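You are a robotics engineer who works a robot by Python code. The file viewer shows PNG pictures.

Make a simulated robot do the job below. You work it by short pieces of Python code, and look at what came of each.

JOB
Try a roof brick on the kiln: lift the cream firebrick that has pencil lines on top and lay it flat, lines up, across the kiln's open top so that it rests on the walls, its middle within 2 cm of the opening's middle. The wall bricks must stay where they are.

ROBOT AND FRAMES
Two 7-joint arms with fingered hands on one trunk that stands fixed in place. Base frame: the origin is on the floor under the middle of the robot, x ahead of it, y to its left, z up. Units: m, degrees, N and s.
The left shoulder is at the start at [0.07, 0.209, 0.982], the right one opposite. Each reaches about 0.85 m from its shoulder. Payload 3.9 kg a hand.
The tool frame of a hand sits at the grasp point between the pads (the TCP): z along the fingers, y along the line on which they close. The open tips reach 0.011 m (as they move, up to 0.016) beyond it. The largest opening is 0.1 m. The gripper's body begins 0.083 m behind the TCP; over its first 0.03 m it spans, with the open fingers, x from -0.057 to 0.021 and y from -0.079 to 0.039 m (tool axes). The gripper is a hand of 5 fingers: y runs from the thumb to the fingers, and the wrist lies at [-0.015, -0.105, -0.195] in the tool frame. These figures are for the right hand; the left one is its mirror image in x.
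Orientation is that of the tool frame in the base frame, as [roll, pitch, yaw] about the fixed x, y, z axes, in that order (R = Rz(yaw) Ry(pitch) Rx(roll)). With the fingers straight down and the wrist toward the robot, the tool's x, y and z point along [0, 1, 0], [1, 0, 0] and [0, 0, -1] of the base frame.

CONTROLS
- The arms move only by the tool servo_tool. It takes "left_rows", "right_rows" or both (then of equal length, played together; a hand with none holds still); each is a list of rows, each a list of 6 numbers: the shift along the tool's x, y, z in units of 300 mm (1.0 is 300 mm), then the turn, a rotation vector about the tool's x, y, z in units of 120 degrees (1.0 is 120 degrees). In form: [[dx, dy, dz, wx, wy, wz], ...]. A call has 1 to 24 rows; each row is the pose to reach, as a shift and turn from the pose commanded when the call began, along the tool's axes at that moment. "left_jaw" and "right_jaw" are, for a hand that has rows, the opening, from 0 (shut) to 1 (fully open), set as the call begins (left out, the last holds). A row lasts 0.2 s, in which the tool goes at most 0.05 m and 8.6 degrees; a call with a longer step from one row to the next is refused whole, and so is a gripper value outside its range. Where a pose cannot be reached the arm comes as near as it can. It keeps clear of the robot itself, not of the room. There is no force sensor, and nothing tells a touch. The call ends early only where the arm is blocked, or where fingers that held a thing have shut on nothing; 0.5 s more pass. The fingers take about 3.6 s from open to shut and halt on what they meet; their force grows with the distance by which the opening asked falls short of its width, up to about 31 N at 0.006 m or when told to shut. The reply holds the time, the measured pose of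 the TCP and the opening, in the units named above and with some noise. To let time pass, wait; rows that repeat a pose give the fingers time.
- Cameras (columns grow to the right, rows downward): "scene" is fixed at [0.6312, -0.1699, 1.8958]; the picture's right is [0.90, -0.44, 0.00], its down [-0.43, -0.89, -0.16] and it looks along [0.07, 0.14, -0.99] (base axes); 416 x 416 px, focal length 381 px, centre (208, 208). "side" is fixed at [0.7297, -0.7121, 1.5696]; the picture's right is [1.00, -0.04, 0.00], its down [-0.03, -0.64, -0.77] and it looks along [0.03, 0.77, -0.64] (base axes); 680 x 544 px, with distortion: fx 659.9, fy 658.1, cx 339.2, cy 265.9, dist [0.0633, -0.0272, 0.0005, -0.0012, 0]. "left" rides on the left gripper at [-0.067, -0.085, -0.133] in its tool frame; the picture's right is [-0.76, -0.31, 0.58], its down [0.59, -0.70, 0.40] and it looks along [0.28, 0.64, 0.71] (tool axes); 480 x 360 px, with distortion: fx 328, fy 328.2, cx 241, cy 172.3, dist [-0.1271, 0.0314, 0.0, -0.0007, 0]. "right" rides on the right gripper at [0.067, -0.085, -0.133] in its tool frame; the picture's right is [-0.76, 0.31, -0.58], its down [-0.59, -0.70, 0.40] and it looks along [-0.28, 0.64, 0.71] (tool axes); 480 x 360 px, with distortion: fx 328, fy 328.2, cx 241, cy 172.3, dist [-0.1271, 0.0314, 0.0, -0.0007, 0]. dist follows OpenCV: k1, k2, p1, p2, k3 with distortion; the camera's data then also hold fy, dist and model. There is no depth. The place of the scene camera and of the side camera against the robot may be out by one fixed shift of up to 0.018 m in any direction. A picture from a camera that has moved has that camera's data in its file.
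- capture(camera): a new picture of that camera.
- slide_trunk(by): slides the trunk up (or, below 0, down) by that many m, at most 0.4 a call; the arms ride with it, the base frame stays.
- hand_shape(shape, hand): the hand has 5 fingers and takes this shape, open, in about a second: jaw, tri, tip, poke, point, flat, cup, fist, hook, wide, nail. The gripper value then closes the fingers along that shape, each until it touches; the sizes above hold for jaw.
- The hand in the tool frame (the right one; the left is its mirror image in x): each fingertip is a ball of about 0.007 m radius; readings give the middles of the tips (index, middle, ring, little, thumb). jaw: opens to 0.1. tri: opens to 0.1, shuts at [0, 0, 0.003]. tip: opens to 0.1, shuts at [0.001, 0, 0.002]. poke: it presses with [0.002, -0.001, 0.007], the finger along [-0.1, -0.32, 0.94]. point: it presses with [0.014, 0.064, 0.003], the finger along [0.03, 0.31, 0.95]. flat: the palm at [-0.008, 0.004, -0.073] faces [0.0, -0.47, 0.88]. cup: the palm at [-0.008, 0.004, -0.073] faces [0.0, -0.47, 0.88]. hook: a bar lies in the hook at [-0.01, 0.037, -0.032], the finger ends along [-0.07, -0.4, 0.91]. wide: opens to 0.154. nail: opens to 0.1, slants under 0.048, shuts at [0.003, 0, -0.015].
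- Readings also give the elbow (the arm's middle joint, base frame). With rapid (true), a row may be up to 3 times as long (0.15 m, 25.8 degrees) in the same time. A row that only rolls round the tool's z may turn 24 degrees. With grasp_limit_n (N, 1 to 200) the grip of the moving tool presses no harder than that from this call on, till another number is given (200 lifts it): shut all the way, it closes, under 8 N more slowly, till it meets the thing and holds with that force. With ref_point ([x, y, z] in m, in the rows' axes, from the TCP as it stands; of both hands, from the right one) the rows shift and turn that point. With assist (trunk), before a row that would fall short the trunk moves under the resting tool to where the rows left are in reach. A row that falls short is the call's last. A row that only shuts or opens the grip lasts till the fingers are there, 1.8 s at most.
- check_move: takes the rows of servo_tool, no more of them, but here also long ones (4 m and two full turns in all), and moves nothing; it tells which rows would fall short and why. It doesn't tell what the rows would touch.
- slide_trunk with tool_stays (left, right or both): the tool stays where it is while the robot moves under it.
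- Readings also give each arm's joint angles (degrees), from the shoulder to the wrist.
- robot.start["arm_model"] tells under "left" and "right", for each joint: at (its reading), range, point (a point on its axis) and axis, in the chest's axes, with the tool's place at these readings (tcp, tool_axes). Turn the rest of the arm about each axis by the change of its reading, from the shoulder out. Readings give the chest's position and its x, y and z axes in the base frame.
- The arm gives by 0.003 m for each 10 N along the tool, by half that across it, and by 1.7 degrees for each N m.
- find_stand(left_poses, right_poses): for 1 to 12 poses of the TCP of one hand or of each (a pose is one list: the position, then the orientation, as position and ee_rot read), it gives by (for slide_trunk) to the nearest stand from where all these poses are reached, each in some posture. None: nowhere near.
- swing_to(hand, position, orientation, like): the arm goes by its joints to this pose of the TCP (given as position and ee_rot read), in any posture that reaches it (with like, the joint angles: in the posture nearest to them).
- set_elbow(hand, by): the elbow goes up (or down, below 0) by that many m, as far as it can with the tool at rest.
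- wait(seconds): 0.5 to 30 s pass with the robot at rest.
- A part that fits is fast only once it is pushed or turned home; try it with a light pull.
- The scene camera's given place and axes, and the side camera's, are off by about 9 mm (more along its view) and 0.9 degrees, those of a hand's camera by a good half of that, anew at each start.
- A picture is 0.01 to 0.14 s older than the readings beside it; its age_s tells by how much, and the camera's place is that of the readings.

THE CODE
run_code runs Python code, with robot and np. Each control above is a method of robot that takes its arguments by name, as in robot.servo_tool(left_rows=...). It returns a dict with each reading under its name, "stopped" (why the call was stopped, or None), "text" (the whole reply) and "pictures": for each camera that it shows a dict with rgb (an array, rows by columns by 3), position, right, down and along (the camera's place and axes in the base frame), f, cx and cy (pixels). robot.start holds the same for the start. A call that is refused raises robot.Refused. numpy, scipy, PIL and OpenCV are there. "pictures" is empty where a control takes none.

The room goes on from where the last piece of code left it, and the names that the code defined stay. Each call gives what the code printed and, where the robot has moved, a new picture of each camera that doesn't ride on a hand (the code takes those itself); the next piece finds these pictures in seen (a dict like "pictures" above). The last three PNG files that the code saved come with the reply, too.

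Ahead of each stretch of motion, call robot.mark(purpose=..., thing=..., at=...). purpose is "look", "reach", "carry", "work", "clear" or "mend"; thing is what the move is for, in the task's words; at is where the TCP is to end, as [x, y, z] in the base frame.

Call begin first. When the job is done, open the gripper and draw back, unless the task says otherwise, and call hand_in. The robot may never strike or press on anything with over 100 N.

Request:
begin()

```text
The code runs in /workdir/runs/start0.
time: 0.0
left_position: [0.5881, 0.2012, 1.1952]
left_ee_rot: [180.0, 0.0, 90.0]
left_finger_gap: 0.1001
left_shape: jaw
left_fingertips: [[-0.0057, 0.0545, -0.0004], [0.0117, 0.0568, 0.0044], [0.0279, 0.058, 0.0], [0.0431, 0.0545, -0.0209], [0.0005, -0.0578, 0.0029]]
left_joint angles: [162.5, 13.0, 21.8, 55.8, -0.1, -88.7, 36.5]
left_elbow: [0.1823, 0.2631, 1.2425]
right_position: [0.4071, -0.1466, 1.1878]
right_ee_rot: [-179.9, 0.0, 89.9]
right_finger_gap: 0.0997
right_shape: jaw
right_fingertips: [[0.0064, 0.0551, -0.0005], [-0.0104, 0.0564, 0.0035], [-0.0278, 0.0568, -0.0003], [-0.0434, 0.0525, -0.0213], [-0.0001, -0.0588, 0.0027]]
right_joint angles: [169.6, 43.3, 65.0, 95.6, 82.3, 114.5, -171.4]
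right_elbow: [0.1237, -0.3881, 1.2045]
trunk travel left (down, up): [-0.624, 0.216]
chest position: [-0.0005, 0.0004, 0.9814]
chest axes: [[1.0, 0.0, 0.0], [0.0, 1.0, 0.0], [0.0, 0.0, 1.0]]
at 0 s; pictures: scene, side
```

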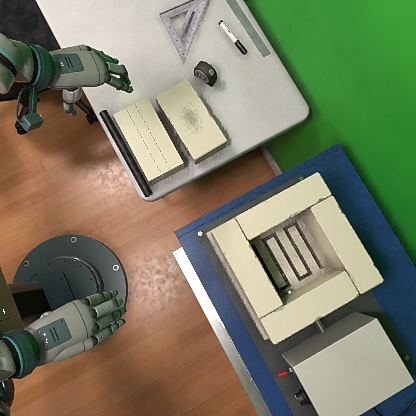

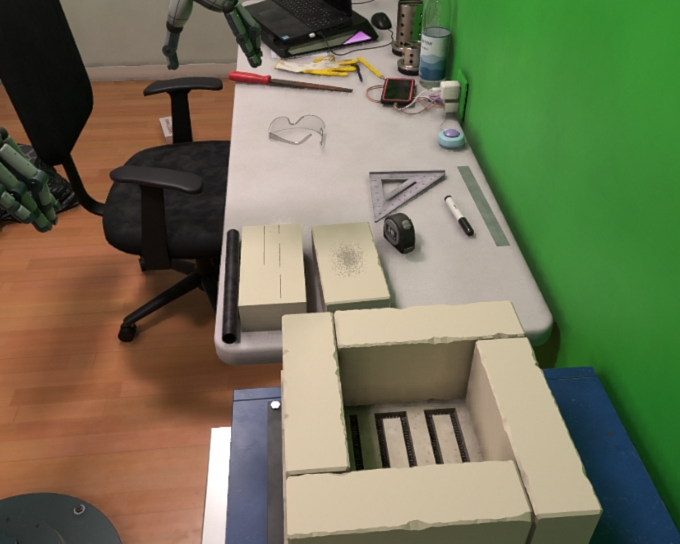

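```python
import numpy as np, cv2, pickle
from PIL import Image
S=robot.start
print({k:v for k,v in S.items() if k not in('pictures','text')})
for k,p in S['pictures'].items():
    print(k,{a:b for a,b in p.items() if a!='rgb'})
P0=dict(S['pictures'])
for c in ['left','right']:
    r=robot.capture(camera=c); P0[c]=r['pictures'][c]
    print(c,{a:b for a,b in P0[c].items() if a!='rgb'})
def save(rgb,name,s=2,box=None):
    im=Image.fromarray(rgb.astype(np.uint8))
    if box: im=im.crop(box)
    im=im.resize((int(im.width*s),int(im.height*s)),Image.LANCZOS); im.save(name)
save(P0['scene']['rgb'],'scene.png',3)
save(P0['side']['rgb'],'side.png',2)
save(np.hstack([P0['left']['rgb'],P0['right']['rgb']]),'hands.png',1.7)
```

```text
{'stopped': None, 'time': 0.0, 'left_position': [0.5881, 0.2012, 1.1952], 'left_ee_rot': [180.0, 0.0, 90.0], 'left_finger_gap': 0.1001, 'left_shape': 'jaw', 'left_fingertips': [[-0.0057, 0.0545, -0.0004], [0.0117, 0.0568, 0.0044], [0.0279, 0.058, 0.0], [0.0431, 0.0545, -0.0209], [0.0005, -0.0578, 0.0029]], 'left_joint angles': [162.5, 13.0, 21.8, 55.8, -0.1, -88.7, 36.5], 'left_elbow': [0.1823, 0.2631, 1.2425], 'right_position': [0.4071, -0.1466, 1.1878], 'right_ee_rot': [-179.9, 0.0, 89.9], 'right_finger_gap': 0.0997, 'right_shape': 'jaw', 'right_fingertips': [[0.0064, 0.0551, -0.0005], [-0.0104, 0.0564, 0.0035], [-0.0278, 0.0568, -0.0003], [-0.0434, 0.0525, -0.0213], [-0.0001, -0.0588, 0.0027]], 'right_joint angles': [169.6, 43.3, 65.0, 95.6, 82.3, 114.5, -171.4], 'right_elbow': [0.1237, -0.3881, 1.2045], 'trunk travel left (down, up)': [-0.624, 0.216], 'chest position': [-0.0005, 0.0004, 0.9814], 'chest axes': [[1.0, 0.0, 0.0], [0.0, 1.0, 0.0], [0.0, 0.0, 1.0]], 'arm_model': {'left': {'at': [162.47, 12.99, 21.84, 55.76, -0.08, -88.68, 36.45], 'range':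 [[-66.0, 170.0], [-23.0, 147.0], [-147.0, 147.0], [2.0, 144.0], [-164.0, 164.0], [-164.0, 164.0], [-172.0, 172.0]], 'point': [[0.07, 0.1395, 0.0], [0.07, 0.2087, 0.0], [0.0954, 0.2282, 0.0803], [0.1816, 0.2627, 0.2618], [0.2725, 0.2556, 0.3265], [0.4827, 0.2159, 0.4084], [0.5158, 0.216, 0.3645]], 'axis': [[0.0, -1.0, 0.0], [-0.9536, 0.0, 0.3012], [-0.2935, -0.2247, -0.9292], [0.2919, 0.9045, -0.311], [-0.9177, 0.1732, -0.3576], [-0.7114, -0.697, 0.0893], [-0.6025, -0.0004, 0.7981]], 'slides': [False, False, False, False, False, False, False], 'tcp': [0.5881, 0.201, 0.2135], 'tool_axes': [[-0.0008, 1.0, -0.0001], [1.0, 0.0008, 0.0009], [0.0009, -0.0001, -1.0]]}, 'right': {'at': [169.6, 43.28, 64.96, 95.56, 82.3, 114.47, -171.44], 'range': [[-66.0, 170.0], [-23.0, 147.0], [-147.0, 147.0], [2.0, 144.0], [-164.0, 164.0], [-164.0, 164.0], [-172.0, 172.0]], 'point': [[0.07, -0.1395, 0.0], [0.07, -0.2087, 0.0], [0.0813, -0.268, 0.0619], [0.1235, -0.3867, 0.2222], [0.1843, -0.3271, 0.2947], [0.3018, -0.1615, 0.4007], [0.3349, -0.1615, 0.3568]], 'axis': [[0.0, -1.0, 0.0], [0.9836, 0.0, -0.1805], [0.1314, -0.6856, 0.716], [-0.8388, 0.3081, 0.4489], [0.5132, 0.7229, 0.4627], [0.1978, 0.8566, -0.4766], [0.6017, 0.0006, -0.7987]], 'slides': [False, False, False, False, False, False, False], 'tcp': [0.407, -0.1464, 0.2058], 'tool_axes': [[-0.0003, 1.0, 0.0005], [1.0, 0.0003, -0.0002], [-0.0002, 0.0005, -1.0]]}}}
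scene {'position': array([ 0.6312, -0.1699,  1.8958]), 'right': array([ 0.8998, -0.4363,  0.    ]), 'down': array([-0.4309, -0.8888, -0.1562]), 'along': array([ 0.0681,  0.1405, -0.9877]), 'f': 381.2, 'cx': 208.0, 'cy': 208.0, 'age_s': 0.127}
right {'position': array([ 0.3227, -0.0807,  1.3198]), 'right': array([ 0.3063, -0.7569,  0.5773]), 'down': array([-0.7036, -0.5885, -0.3984]), 'along': array([ 0.6412, -0.2841, -0.7128]), 'f': 328.0, 'cx': 241.0, 'cy': 172.3, 'fy': 328.2, 'dist': array([-0.1271,  0.0314,  0.    , -0.0007,  0.    ]), 'model': 'radial', 'age_s': 0.108}
left {'position': array([0.5031, 0.1356, 1.3289]), 'right': array([-0.3064, -0.7568, -0.5774]), 'down': array([-0.703 ,  0.5888, -0.3987]), 'along': array([ 0.6418,  0.2838, -0.7125]), 'f': 328.0, 'cx': 241.0, 'cy': 172.3, 'fy': 328.2, 'dist': array([-0.1271,  0.0314,  0.    , -0.0007,  0.    ]), 'model': 'radial', 'age_s': 0.098}
side {'position': array([ 0.7297, -0.7121,  1.5696]), 'right': array([ 0.9991, -0.0421,  0.    ]), 'down': array([-0.027 , -0.6421, -0.7662]), 'along': array([ 0.0322,  0.7655, -0.6427]), 'f': 659.9, 'cx': 339.2, 'cy': 265.9, 'fy': 658.1, 'dist': array([ 0.0633, -0.0272,  0.0005, -0.0012,  0.    ]), 'model': 'radial', 'age_s': 0.099}
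left {'position': array([0.5031, 0.1356, 1.3289]), 'right': array([-0.3064, -0.7568, -0.5774]), 'down': array([-0.703 ,  0.5888, -0.3987]), 'along': array([ 0.6418,  0.2838, -0.7125]), 'f': 328.0, 'cx': 241.0, 'cy': 172.3, 'fy': 328.2, 'dist': array([-0.1271,  0.0314,  0.    , -0.0007,  0.    ]), 'model': 'radial', 'age_s': 0.098}
right {'position': array([ 0.3227, -0.0807,  1.3198]), 'right': array([ 0.3063, -0.7569,  0.5773]), 'down': array([-0.7036, -0.5885, -0.3984]), 'along': array([ 0.6412, -0.2841, -0.7128]), 'f': 328.0, 'cx': 241.0, 'cy': 172.3, 'fy': 328.2, 'dist': array([-0.1271,  0.0314,  0.    , -0.0007,  0.    ]), 'model': 'radial', 'age_s': 0.108}
at 0 s; pictures: scene.png, side.png, hands.png
```

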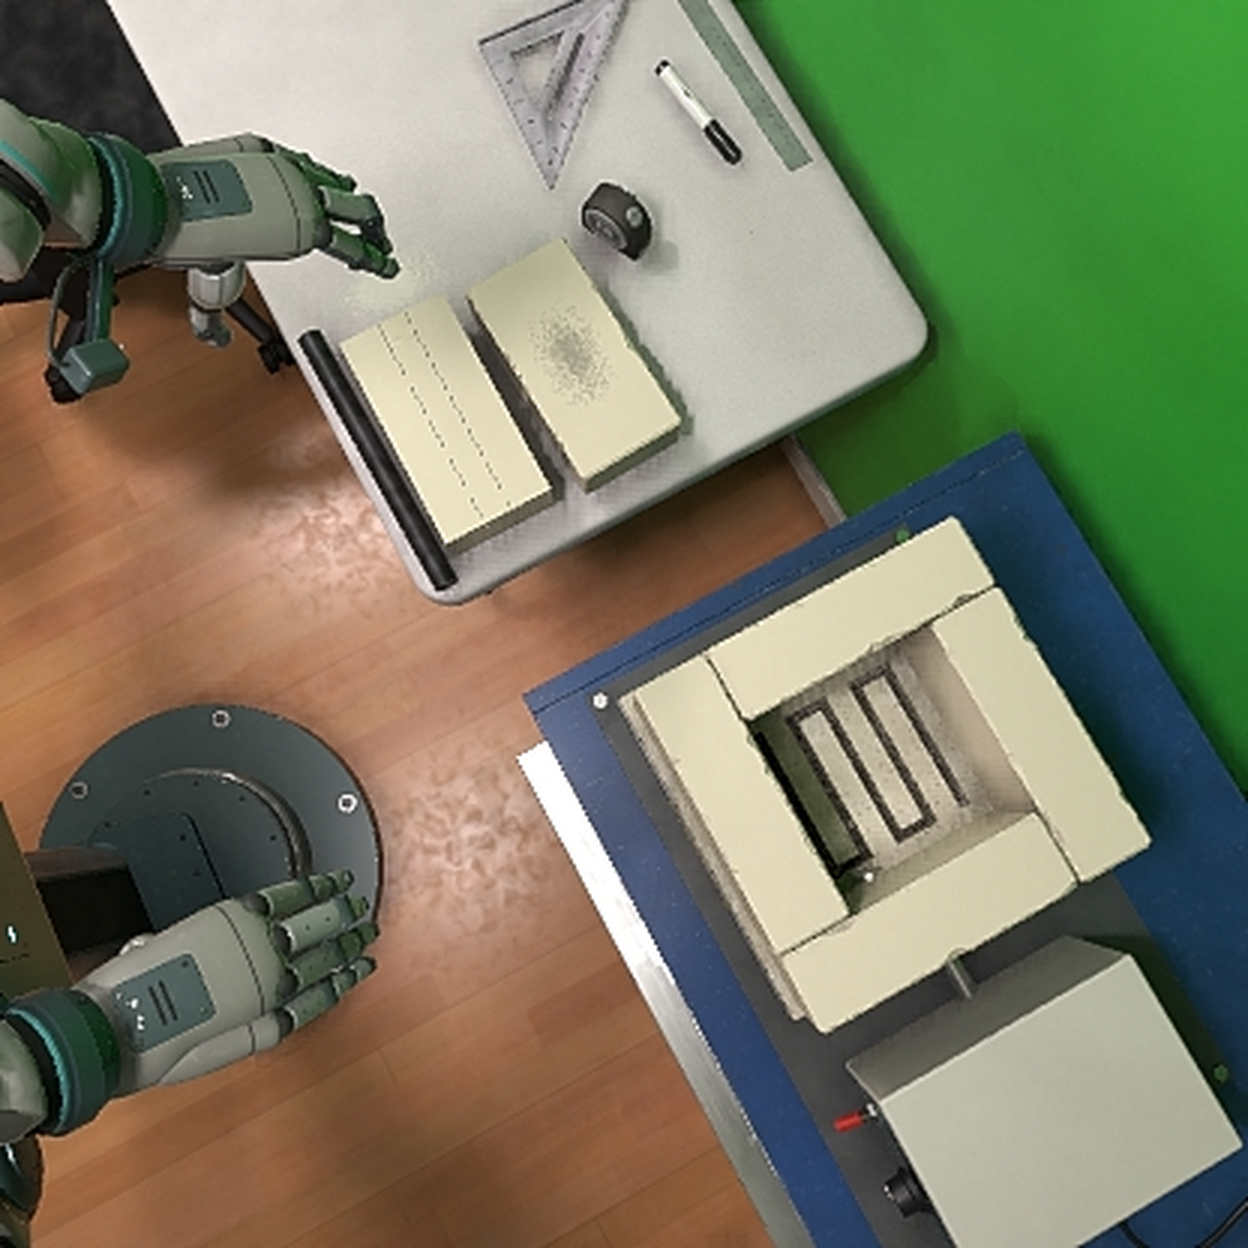

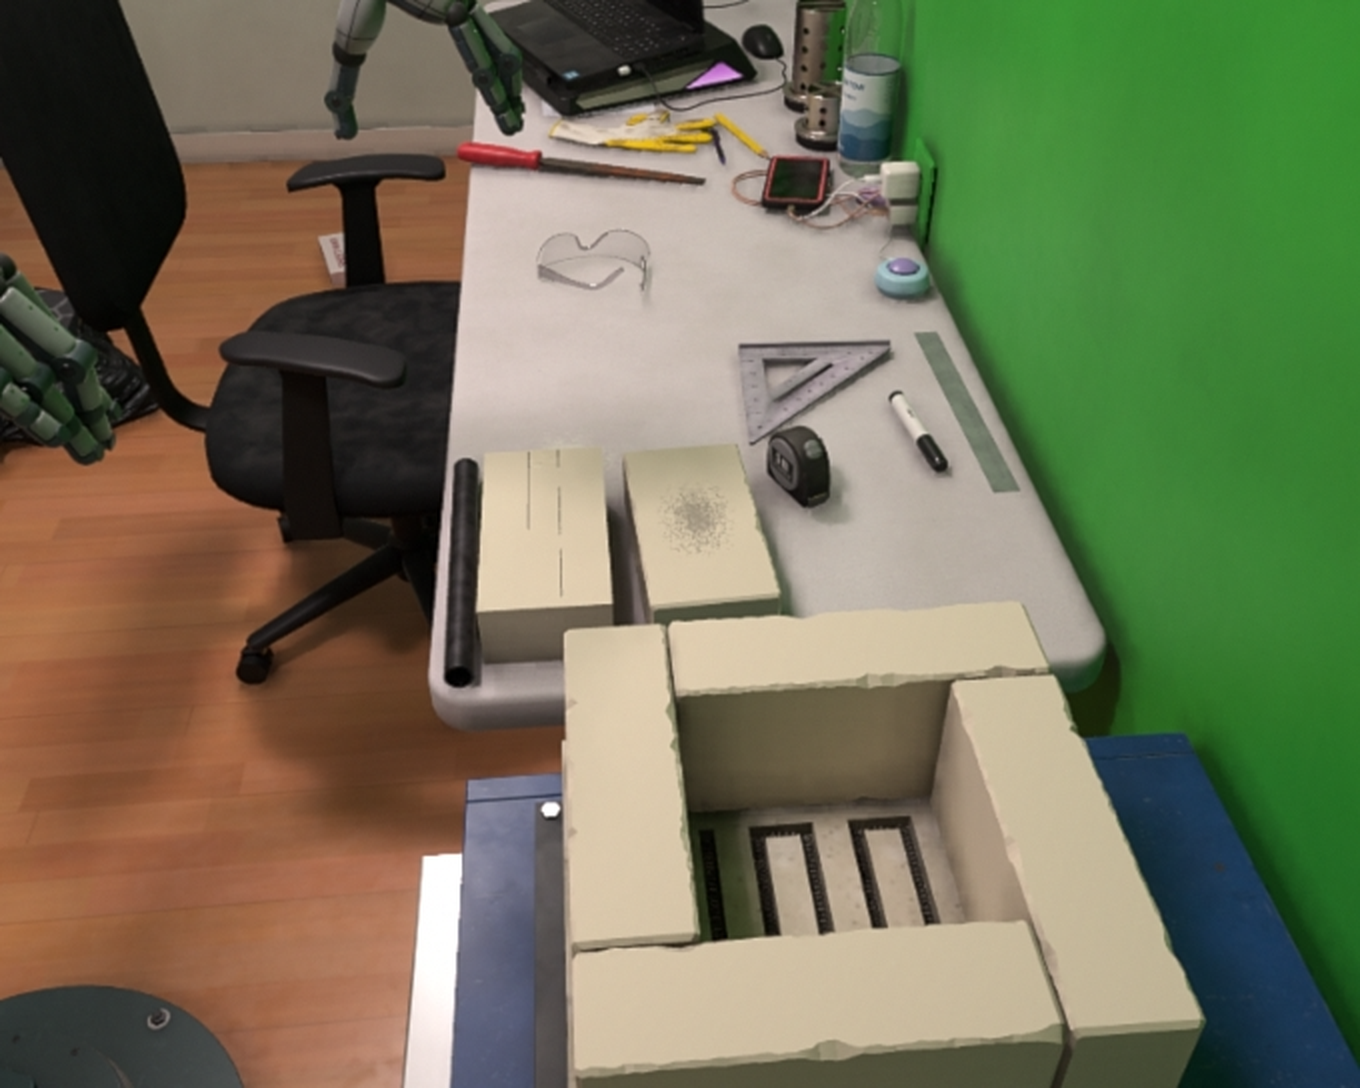

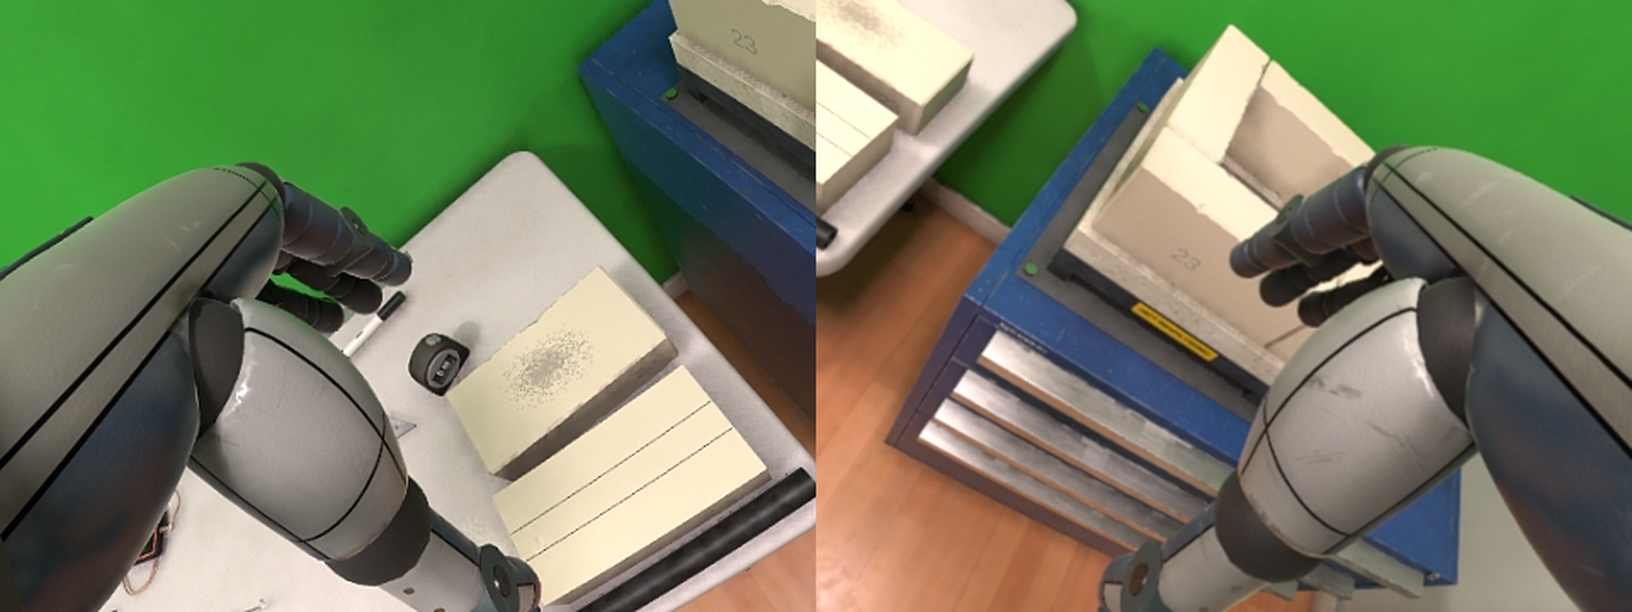

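```python
from PIL import ImageDraw
def zoom(rgb,name,box,s,grid=10,pts=None):
    im=Image.fromarray(rgb.astype(np.uint8)).crop(box)
    im=im.resize((int(im.width*s),int(im.height*s)),Image.BICUBIC)
    d=ImageDraw.Draw(im)
    for x in range((box[0]//grid+1)*grid,box[2],grid):
        X=(x-box[0]+0.5)*s; d.line([X,0,X,8],fill=(255,0,0)); d.text((X+1,8),str(x),fill=(255,0,0))
        for y in range((box[1]//grid+1)*grid,box[3],grid):
            Y=(y-box[1]+0.5)*s; d.ellipse([X-1,Y-1,X+1,Y+1],fill=(255,0,0))
    for y in range((box[1]//grid+1)*grid,box[3],grid):
        Y=(y-box[1]+0.5)*s; d.line([0,Y,8,Y],fill=(255,0,0)); d.text((9,Y-5),str(y),fill=(255,0,0))
    if pts is not None:
        for (u,v) in pts:
            X=(u-box[0]+0.5)*s;Y=(v-box[1]+0.5)*s
            d.ellipse([X-3,Y-3,X+3,Y+3],outline=(0,0,255))
    im.save(name)
zoom(P0['scene']['rgb'],'a.png',(90,70,240,210),8)
zoom(P0['side']['rgb'],'b.png',(205,205,405,375),6)
zoom(P0['left']['rgb'],'c.png',(250,140,480,360),5)
```

```text
at 0 s; pictures: a.png, b.png, c.png
```

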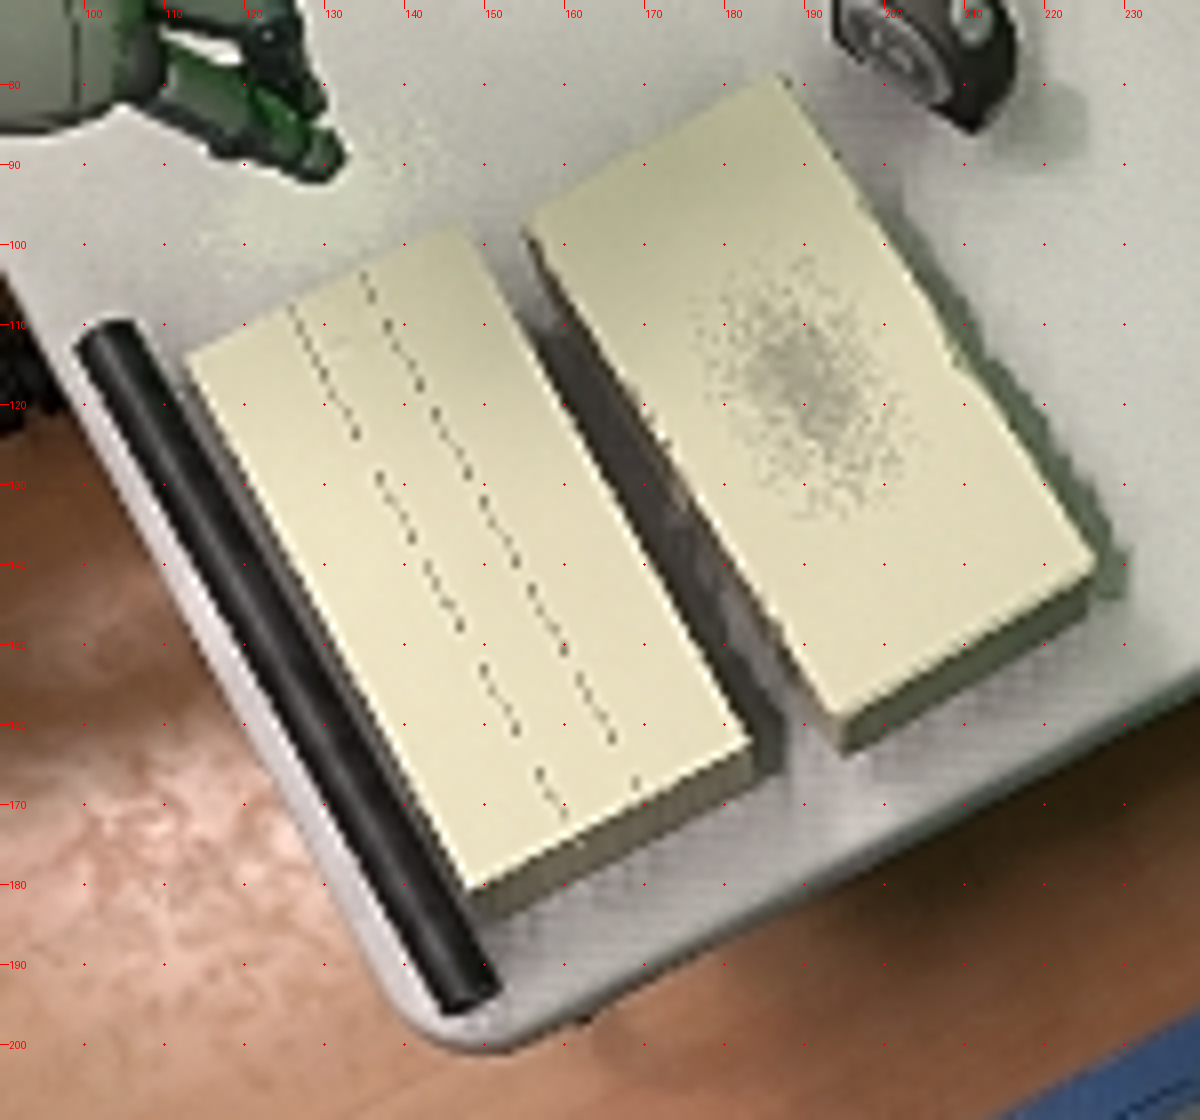

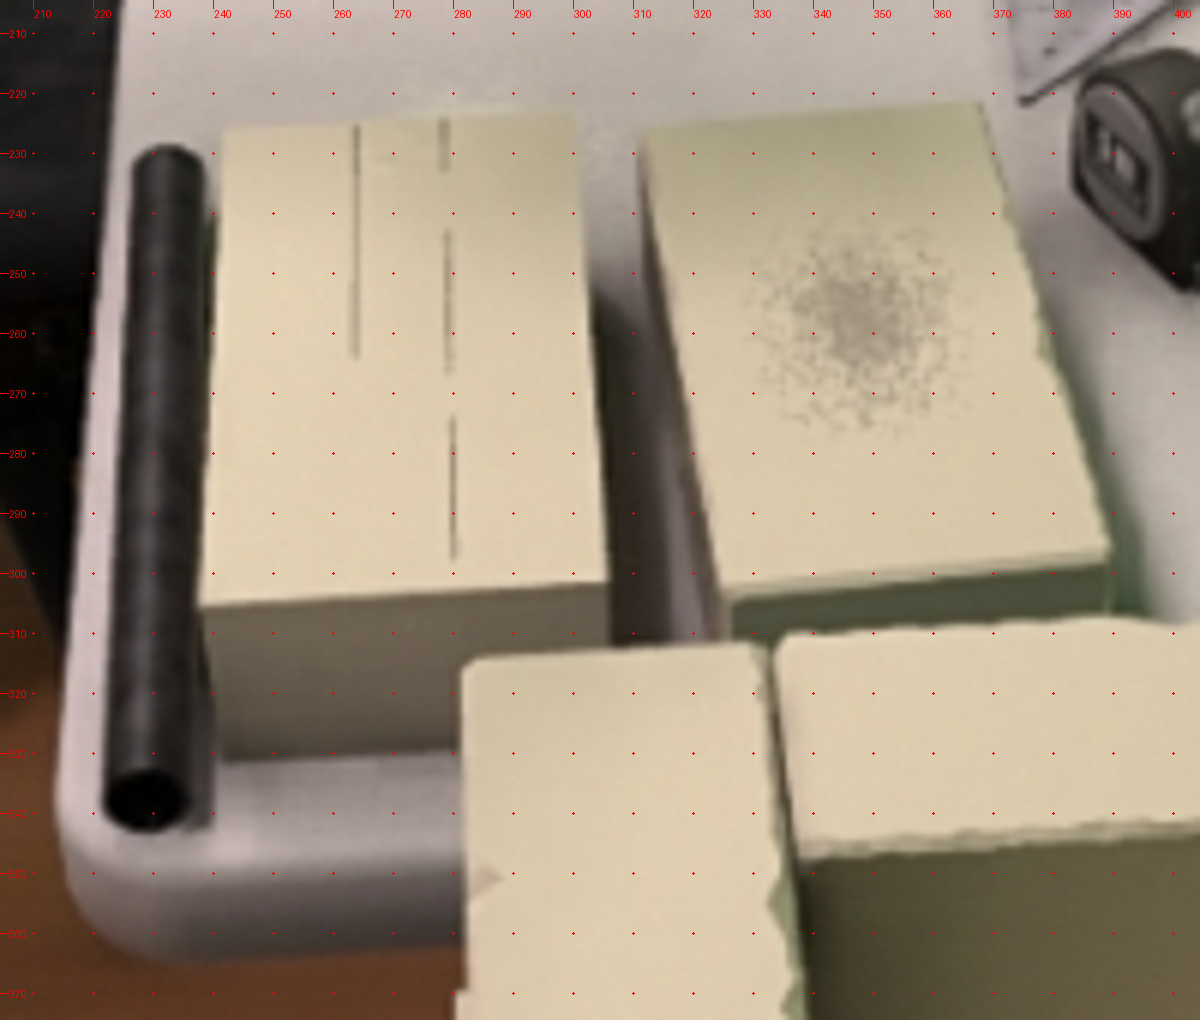

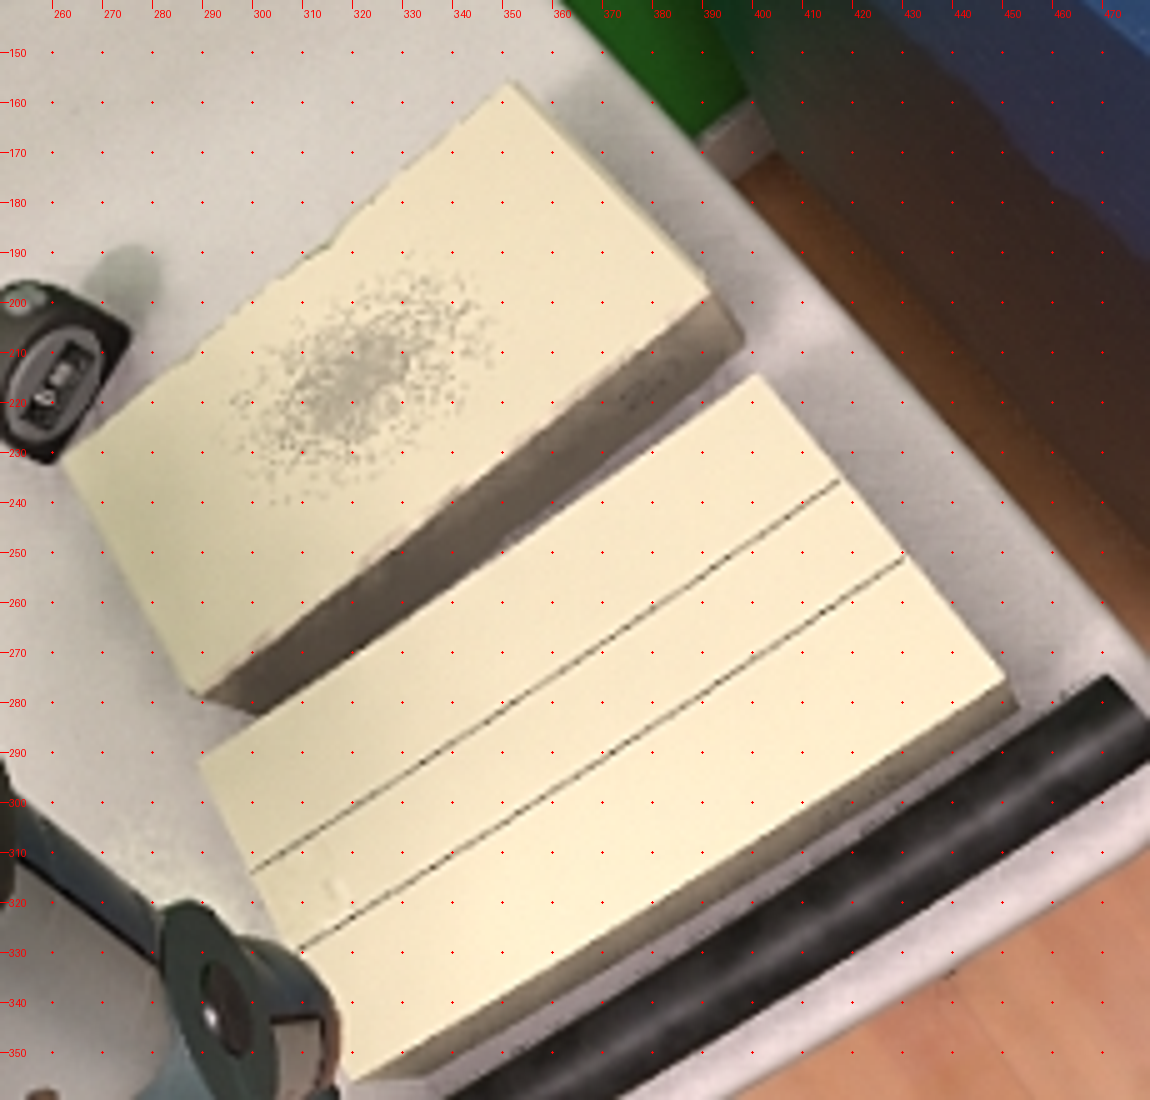

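```python
zoom(P0['scene']['rgb'],'a.png',(165,135,400,360),5.5)
zoom(P0['side']['rgb'],'b.png',(225,285,620,544),3.5)
zoom(P0['right']['rgb'],'c.png',(0,0,340,240),4)
```

```text
at 0 s; pictures: a.png, b.png, c.png
```

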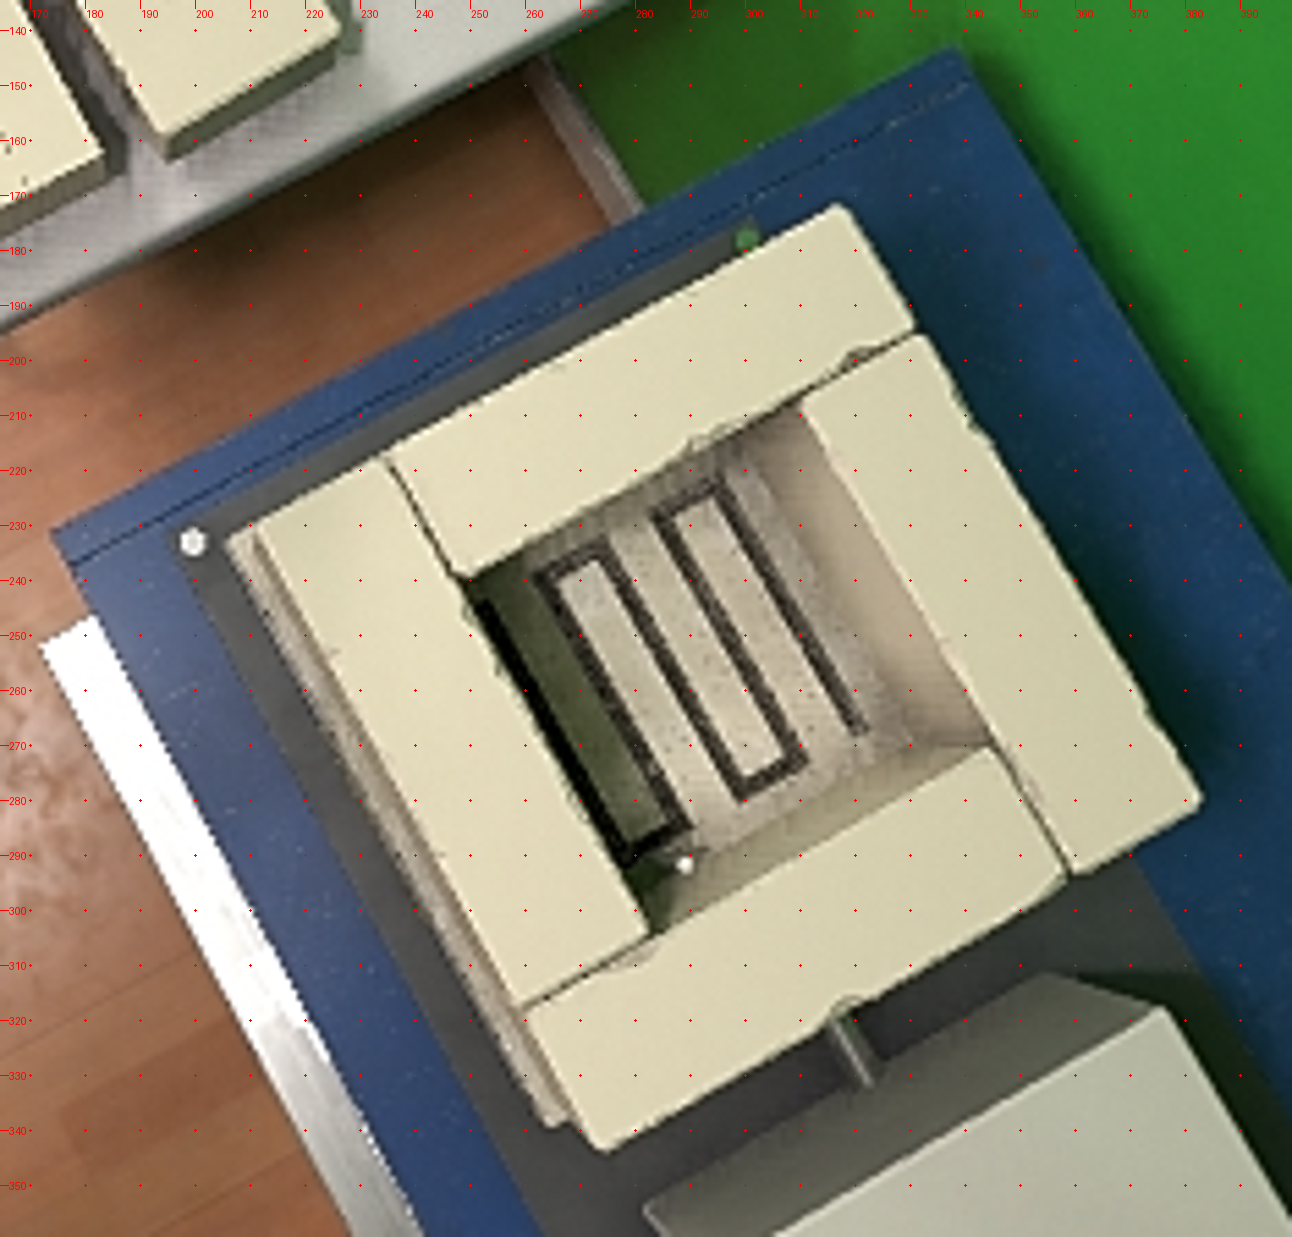

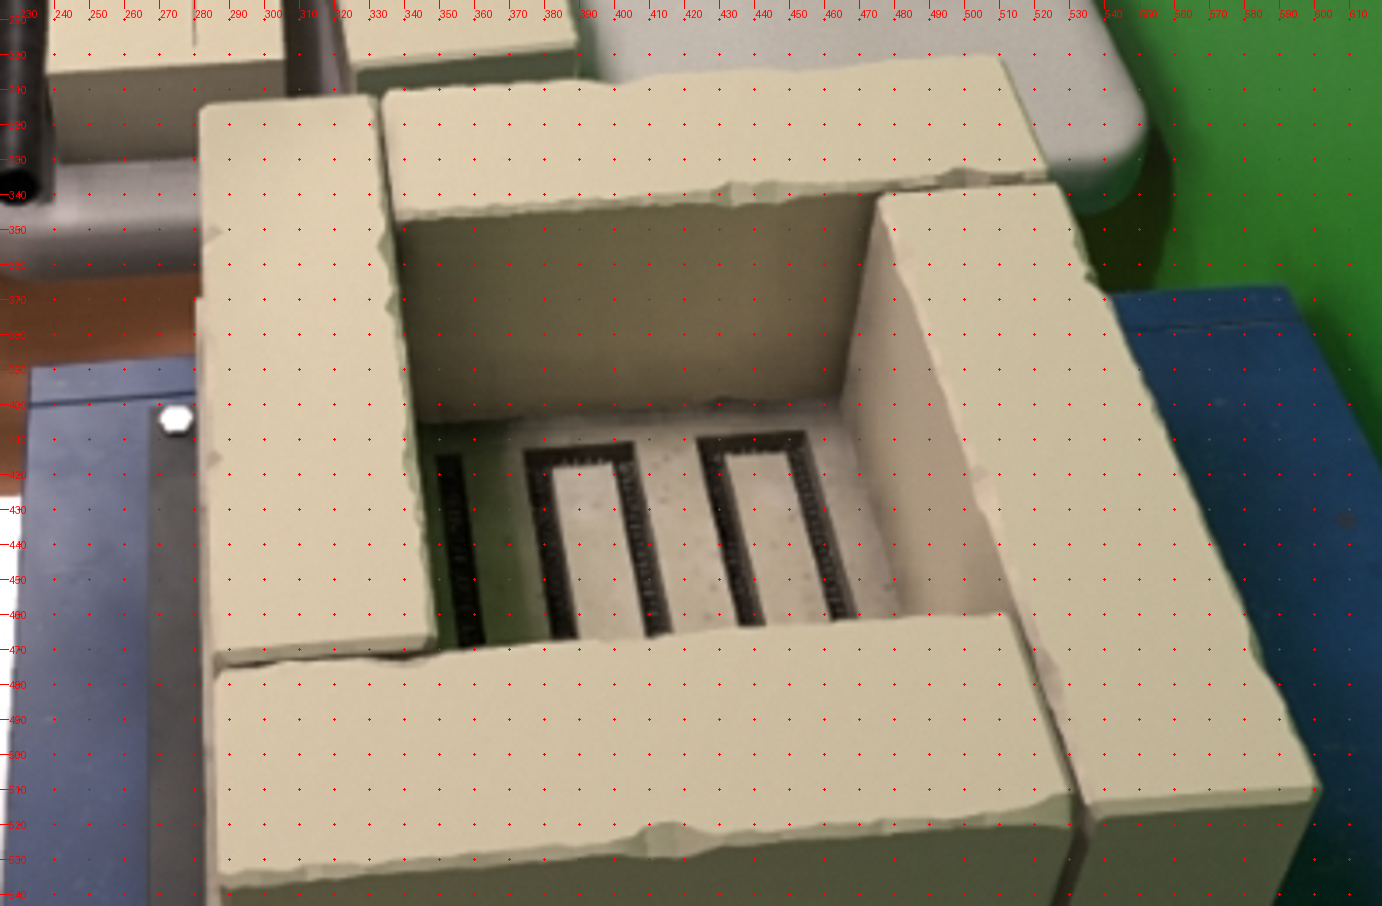

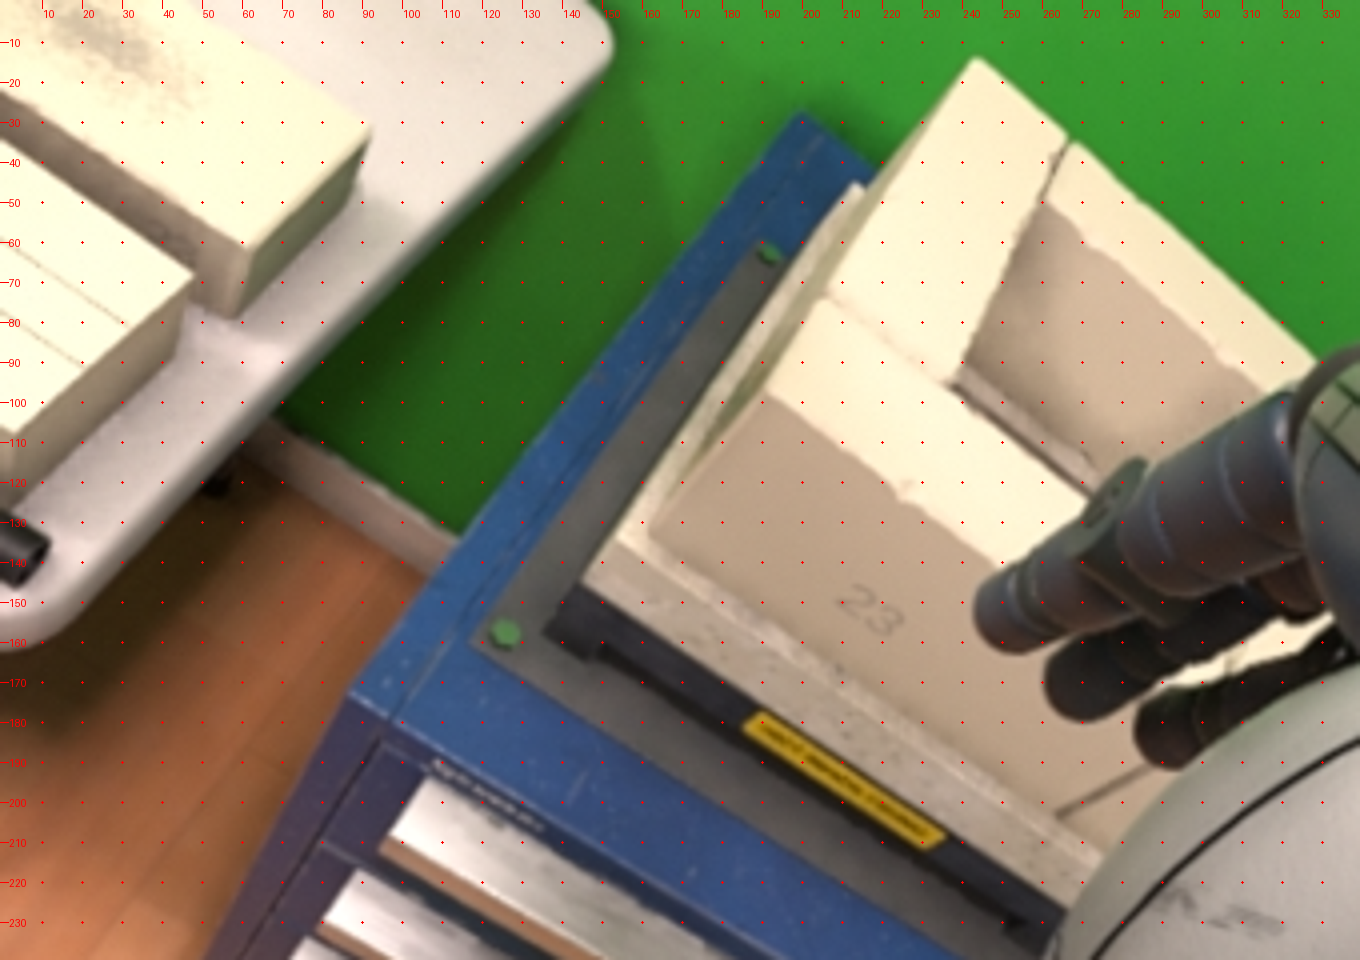

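```python
from scipy.spatial.transform import Rotation as Rot
from scipy.optimize import least_squares
np.set_printoptions(precision=4,suppress=True,linewidth=160)
def camR(p):
    R=np.array([p['right'],p['down'],p['along']]).T
    U,_,Vt=np.linalg.svd(R); return U@Vt
def proj(p,X,d=np.zeros(6)):
    R0=camR(p); R=R0@Rot.from_rotvec(d[3:]).as_matrix(); c=np.array(p['position'])+R0@d[:3]
    Y=(np.atleast_2d(X)-c)@R
    x=Y[:,0]/Y[:,2];y=Y[:,1]/Y[:,2]
    if 'dist' in p:
        k1,k2,p1,p2,k3=p['dist'];r2=x*x+y*y;g=1+k1*r2+k2*r2**2+k3*r2**3
        x,y=x*g+2*p1*x*y+p2*(r2+2*x*x), y*g+p1*(r2+2*y*y)+2*p2*x*y
    return np.c_[p['f']*x+p['cx'],p.get('fy',p['f'])*y+p['cy']]
def ray(p,uv,d=np.zeros(6)):
    R0=camR(p); R=R0@Rot.from_rotvec(d[3:]).as_matrix(); c=np.array(p['position'])+R0@d[:3]
    K=np.array([[p['f'],0,p['cx']],[0,p.get('fy',p['f']),p['cy']],[0,0,1.]])
    n=cv2.undistortPoints(np.array(uv,float).reshape(1,1,2),K,np.array(p.get('dist',np.zeros(5)),float)).ravel()
    v=R@np.r_[n,1]; return c,v/np.linalg.norm(v)
def onz(p,uv,z,d=np.zeros(6)):
    c,v=ray(p,uv,d); return c+v*(z-c[2])/v[2]
def Z(b0,b1,s): return lambda X,Y:(X/s+b0-0.5,Y/s+b1-0.5)
sc1=Z(90,70,8);si1=Z(205,205,6);le1=Z(250,140,5);ri=Z(0,0,4);sc2=Z(165,135,5.5);si2=Z(225,285,3.5);le0=Z(0,0,1.7)
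obs={
'A':dict(scene=sc1(467,890),side=si1(198,606),left=le1(1006,677),right=ri(14,433)),
'B':dict(scene=sc1(752,740),side=si1(610,581),left=le1(757,372),right=ri(195,273)),
'C':dict(scene=sc1(461,224),side=si1(577,113),left=le1(197,763)),
'D':dict(scene=sc1(184,358),side=si1(223,129),left=le1(352,1082)),
'Ab':dict(side=si1(221,762),left=le1(1020,708)),
'A2':dict(scene=sc1(838,718),side=si1(725,592),left=le1(712,293),right=ri(245,250)),
'B2':dict(scene=sc1(1098,565),side=si1(1110,555),left=le1(513,80),right=ri(372,128)),
'C2':dict(scene=sc1(780,70),side=si1(982,101),left=le1(60,460)),
'D2':dict(scene=sc1(524,222),side=si1(640,131),left=le1(196,692)),
'A2b':dict(scene=sc1(845,757),left=le1(746,345),right=ri(233,320)),
'K1':dict(scene=sc2(252,522),side=si2(200,104),right=ri(763,390)),
'K2':dict(scene=sc2(841,201),side=si2(1000,55),right=ri(977,57)),
'K2b':dict(scene=sc2(916,327),side=si2(1048,176),right=ri(1068,135)),
'K3':dict(scene=sc2(1204,800),side=si2(1320,790)),
'K4':dict(scene=sc2(603,1153),side=si2(219,880)),
'bolt':dict(scene=sc2(193,542),side=si2(176,418),right=ri(505,633)),
'bolt2':dict(scene=sc2(747,239),right=ri(769,253),left=le0(672,95)),
'cab1':dict(scene=sc2(50,532),side=si2(30,368),right=ri(349,690)),
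'cab2':dict(scene=sc2(957,45),side=si2(1286,286),right=ri(802,110),left=le0(580,68)),
'I1':dict(scene=sc2(463,583),side=si2(396,219),right=ri(950,383)),
'I2':dict(scene=sc2(800,402),side=si2(877,195),right=ri(1043,197)),
'I3':dict(scene=sc2(992,742),side=si2(1012,613)),
'I4':dict(scene=sc2(652,934),side=si2(437,645)),
'pipe1':dict(scene=sc1(472,1000),side=si1(146,798),left=le1(1140,705),right=ri(32,563)),
}
cams=['scene','side','left','right']
def tri(o,D=None,P=P0):
    A=np.zeros((3,3));b=np.zeros(3)
    for c,uv in o.items():
        o_,v=ray(P[c],uv,np.zeros(6) if D is None else D[c]);M=np.eye(3)-np.outer(v,v);A+=M;b+=M@o_
    return np.linalg.solve(A,b)
names=list(obs)
X0=np.array([tri(obs[n]) for n in names])
sig={'scene':[.009,.009,.012]+[np.radians(.6)]*3,'side':[.009,.009,.012]+[np.radians(.6)]*3,'left':[.003,.003,.004]+[np.radians(.35)]*3,'right':[.003,.003,.004]+[np.radians(.35)]*3}
def res(x):
    D={c:x[6*i:6*i+6] for i,c in enumerate(cams)};X=dict(zip(names,x[24:].reshape(-1,3)))
    r=[D[c]/np.array(sig[c]) for c in cams]
    for n in names:
        for c,uv in obs[n].items(): r.append((proj(P0[c],X[n],D[c])[0]-uv)/0.7)
    for g in (['A','B','C','D'],['A2','B2','C2','D2'],['K1','K2','K2b','K3','K4','I1','I2','I3','I4'],['cab1','cab2'],['Ab','A2b']):
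        z=np.array([X[n][2] for n in g]); r.append((z-z.mean())/0.0015)
    r.append((X['A'][:2]-X['Ab'][:2])/0.001)
    return np.concatenate(r)
s=least_squares(res,np.r_[np.zeros(24),X0.ravel()],loss='soft_l1')
D={c:s.x[6*i:6*i+6] for i,c in enumerate(cams)};X=dict(zip(names,s.x[24:].reshape(-1,3)))
print(s.cost,len(s.fun))
for c in cams: print(c,D[c][:3],np.degrees(D[c][3:]))
for i,n in enumerate(names): print(n,X[n],X0[i],[np.round(proj(P0[c],X[n],D[c])[0]-uv,1).tolist() for c,uv in obs[n].items()])
for a,b in ['AB','BC','CD','DA']: print(a,b,np.linalg.norm(X[a]-X[b]))
```

```text
13.920585698802377 193
scene [0.0017 0.0013 0.0164] [-0.3172  0.363   0.0281]
side [0.002  0.0023 0.0086] [ 0.5274 -0.2388  0.0109]
left [-0.0027  0.0009 -0.0006] [ 0.1089 -0.2512 -0.0807]
right [0.0017 0.0014 0.0007] [-0.2209  0.0934  0.1515]
A [0.5901 0.1233 0.7971] [0.5881 0.1268 0.7924] [[0.3, 0.1], [0.4, -0.1], [0.0, 0.2], [-0.0, 0.0]]
B [0.7058 0.1289 0.7969] [0.7056 0.1329 0.7914] [[-0.1, 0.3], [-0.0, -0.1], [-0.3, -0.2], [-0.1, 0.2]]
C [0.6943 0.3592 0.7964] [0.6949 0.3718 0.779 ] [[-0.1, -0.5], [-0.4, -0.1], [0.1, -0.4]]
D [0.5791 0.3535 0.797 ] [0.5766 0.3672 0.779 ] [[0.1, 0.2], [-0.1, 0.1], [-0.2, 0.0]]
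Ab [0.5903 0.1233 0.735 ] [0.5901 0.12   0.7243] [[0.2, -0.2], [0.3, 0.1]]
A2 [0.7377 0.125  0.7942] [0.7382 0.129  0.7875] [[-0.4, -0.1], [-0.5, 0.3], [-0.1, -0.1], [0.4, -0.5]]
B2 [0.8501 0.1351 0.7953] [0.8516 0.1392 0.7893] [[-0.2, -0.1], [0.2, 0.2], [0.1, 0.2], [0.0, -0.0]]
C2 [0.8292 0.3634 0.7944] [0.8328 0.375  0.7786] [[0.0, -0.3], [-0.1, -0.2], [0.3, -0.1]]
D2 [0.7162 0.3496 0.7951] [0.7168 0.3606 0.7801] [[0.1, -0.3], [0.3, 0.0], [0.3, 0.2]]
A2b [0.7404 0.1245 0.7355] [0.7313 0.126  0.7532] [[0.1, 0.1], [-0.1, -0.6], [-0.8, 0.4]]
K1 [ 0.6808 -0.0982  0.9836] [ 0.6805 -0.0935  0.9775] [[0.2, 0.3], [-0.3, 0.2], [0.0, -0.8]]
K2 [ 0.9755 -0.0843  0.9841] [ 0.9817 -0.0784  0.977 ] [[0.3, 0.3], [-0.1, -0.0], [-0.2, -0.2]]
K2b [ 0.9773 -0.147   0.9845] [ 0.9835 -0.1424  0.9781] [[-0.2, -0.0], [0.2, -0.1], [-0.1, 0.5]]
K3 [ 0.9898 -0.3776  0.9845] [ 0.9976 -0.3777  0.9694] [[0.0, -0.3], [-0.0, 0.1]]
K4 [ 0.6952 -0.3927  0.9848] [ 0.6938 -0.3935  0.9716] [[-0.5, -0.2], [0.1, 0.1]]
bolt [ 0.6589 -0.0773  0.7814] [ 0.6591 -0.0721  0.7706] [[0.0, 0.0], [-0.1, 0.1], [-0.0, -0.2]]
bolt2 [ 0.9977 -0.0609  0.7792] [ 0.9899 -0.056   0.7875] [[0.0, 0.3], [-0.1, -0.1], [-0.1, -0.0]]
cab1 [ 0.5938 -0.0394  0.7727] [ 0.5927 -0.0334  0.7616] [[0.3, 0.2], [0.2, -0.2], [-0.2, 0.3]]
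cab2 [ 1.155  -0.0143  0.7723] [ 1.1615 -0.0113  0.7639] [[-0.1, 0.3], [-0.2, 0.2], [0.1, -0.2], [-0.5, -0.2]]
I1 [ 0.7501 -0.1587  0.9846] [ 0.7512 -0.1554  0.9796] [[-0.3, -0.6], [0.2, -0.1], [0.1, 0.9]]
I2 [ 0.9164 -0.1532  0.9836] [ 0.9214 -0.1489  0.9764] [[-0.4, -0.3], [0.0, -0.0], [0.5, 0.1]]
I3 [ 0.9219 -0.3195  0.9831] [ 0.9283 -0.3164  0.9648] [[0.5, 0.4], [-0.1, -0.3]]
I4 [ 0.7554 -0.325   0.9841] [ 0.7555 -0.3232  0.9686] [[0.2, -0.1], [-0.1, 0.0]]
pipe1 [0.5719 0.0963 0.7481] [0.57   0.0998 0.7425] [[0.3, 0.4], [-0.1, -0.0], [-0.2, 0.8], [0.5, -0.2]]
A B 0.1158938047018997
B C 0.2306200549115799
C D 0.11528602501211765
D A 0.23051353755189538
at 0 s; pictures: none, as the robot has not moved
```

```python
Bc=np.mean([X[n] for n in 'ABCD'],0); 
v=(X['B']-X['A'])+(X['C']-X['D']); w=(X['C']-X['B'])+(X['D']-X['A'])
print(Bc,np.degrees(np.arctan2(v[1],v[0])),np.degrees(np.arctan2(w[1],w[0])))
Kc=np.mean([X[n] for n in ['I1','I2','I3','I4']],0);print(Kc,np.mean([X[n] for n in ['K1','K2','K3','K4']],0))
v=X['K2']-X['K1']+X['K3']-X['K4'];w=X['K1']-X['K4']+X['K2']-X['K3'];print(np.degrees(np.arctan2(v[1],v[0])),np.degrees(np.arctan2(w[1],w[0])))
g=[0.642,0.241,0.775,180,0,92.8]; u=[0.642,0.241,1.02,180,0,92.8]; a=[0.836,-0.239,1.07,180,0,92.8]; p=[0.836,-0.239,1.025,180,0,92.8]
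for h in ['right','left']:
  for nm,ps in [('g',[g]),('u',[u]),('a',[a]),('p',[p]),('all',[g,u,a,p])]:
    try:
        r=robot.find_stand(**{h+'_poses':ps}); print(h,nm,r['text'])
    except Exception as e: print(h,nm,e)
```

```text
[0.6423 0.2412 0.7969] 2.7932064300465247 92.78891674193724
[ 0.836  -0.2391  0.9838] [ 0.8353 -0.2382  0.9843]
2.8108225625609466 92.80167720100307
right g by: None
right u by: None
right a by: None
right p by: None
right all by: None
left g by: 0.0
left u by: 0.1
left a by: None
left p by: None
left all by: None
at 0 s; pictures: scene, side
```

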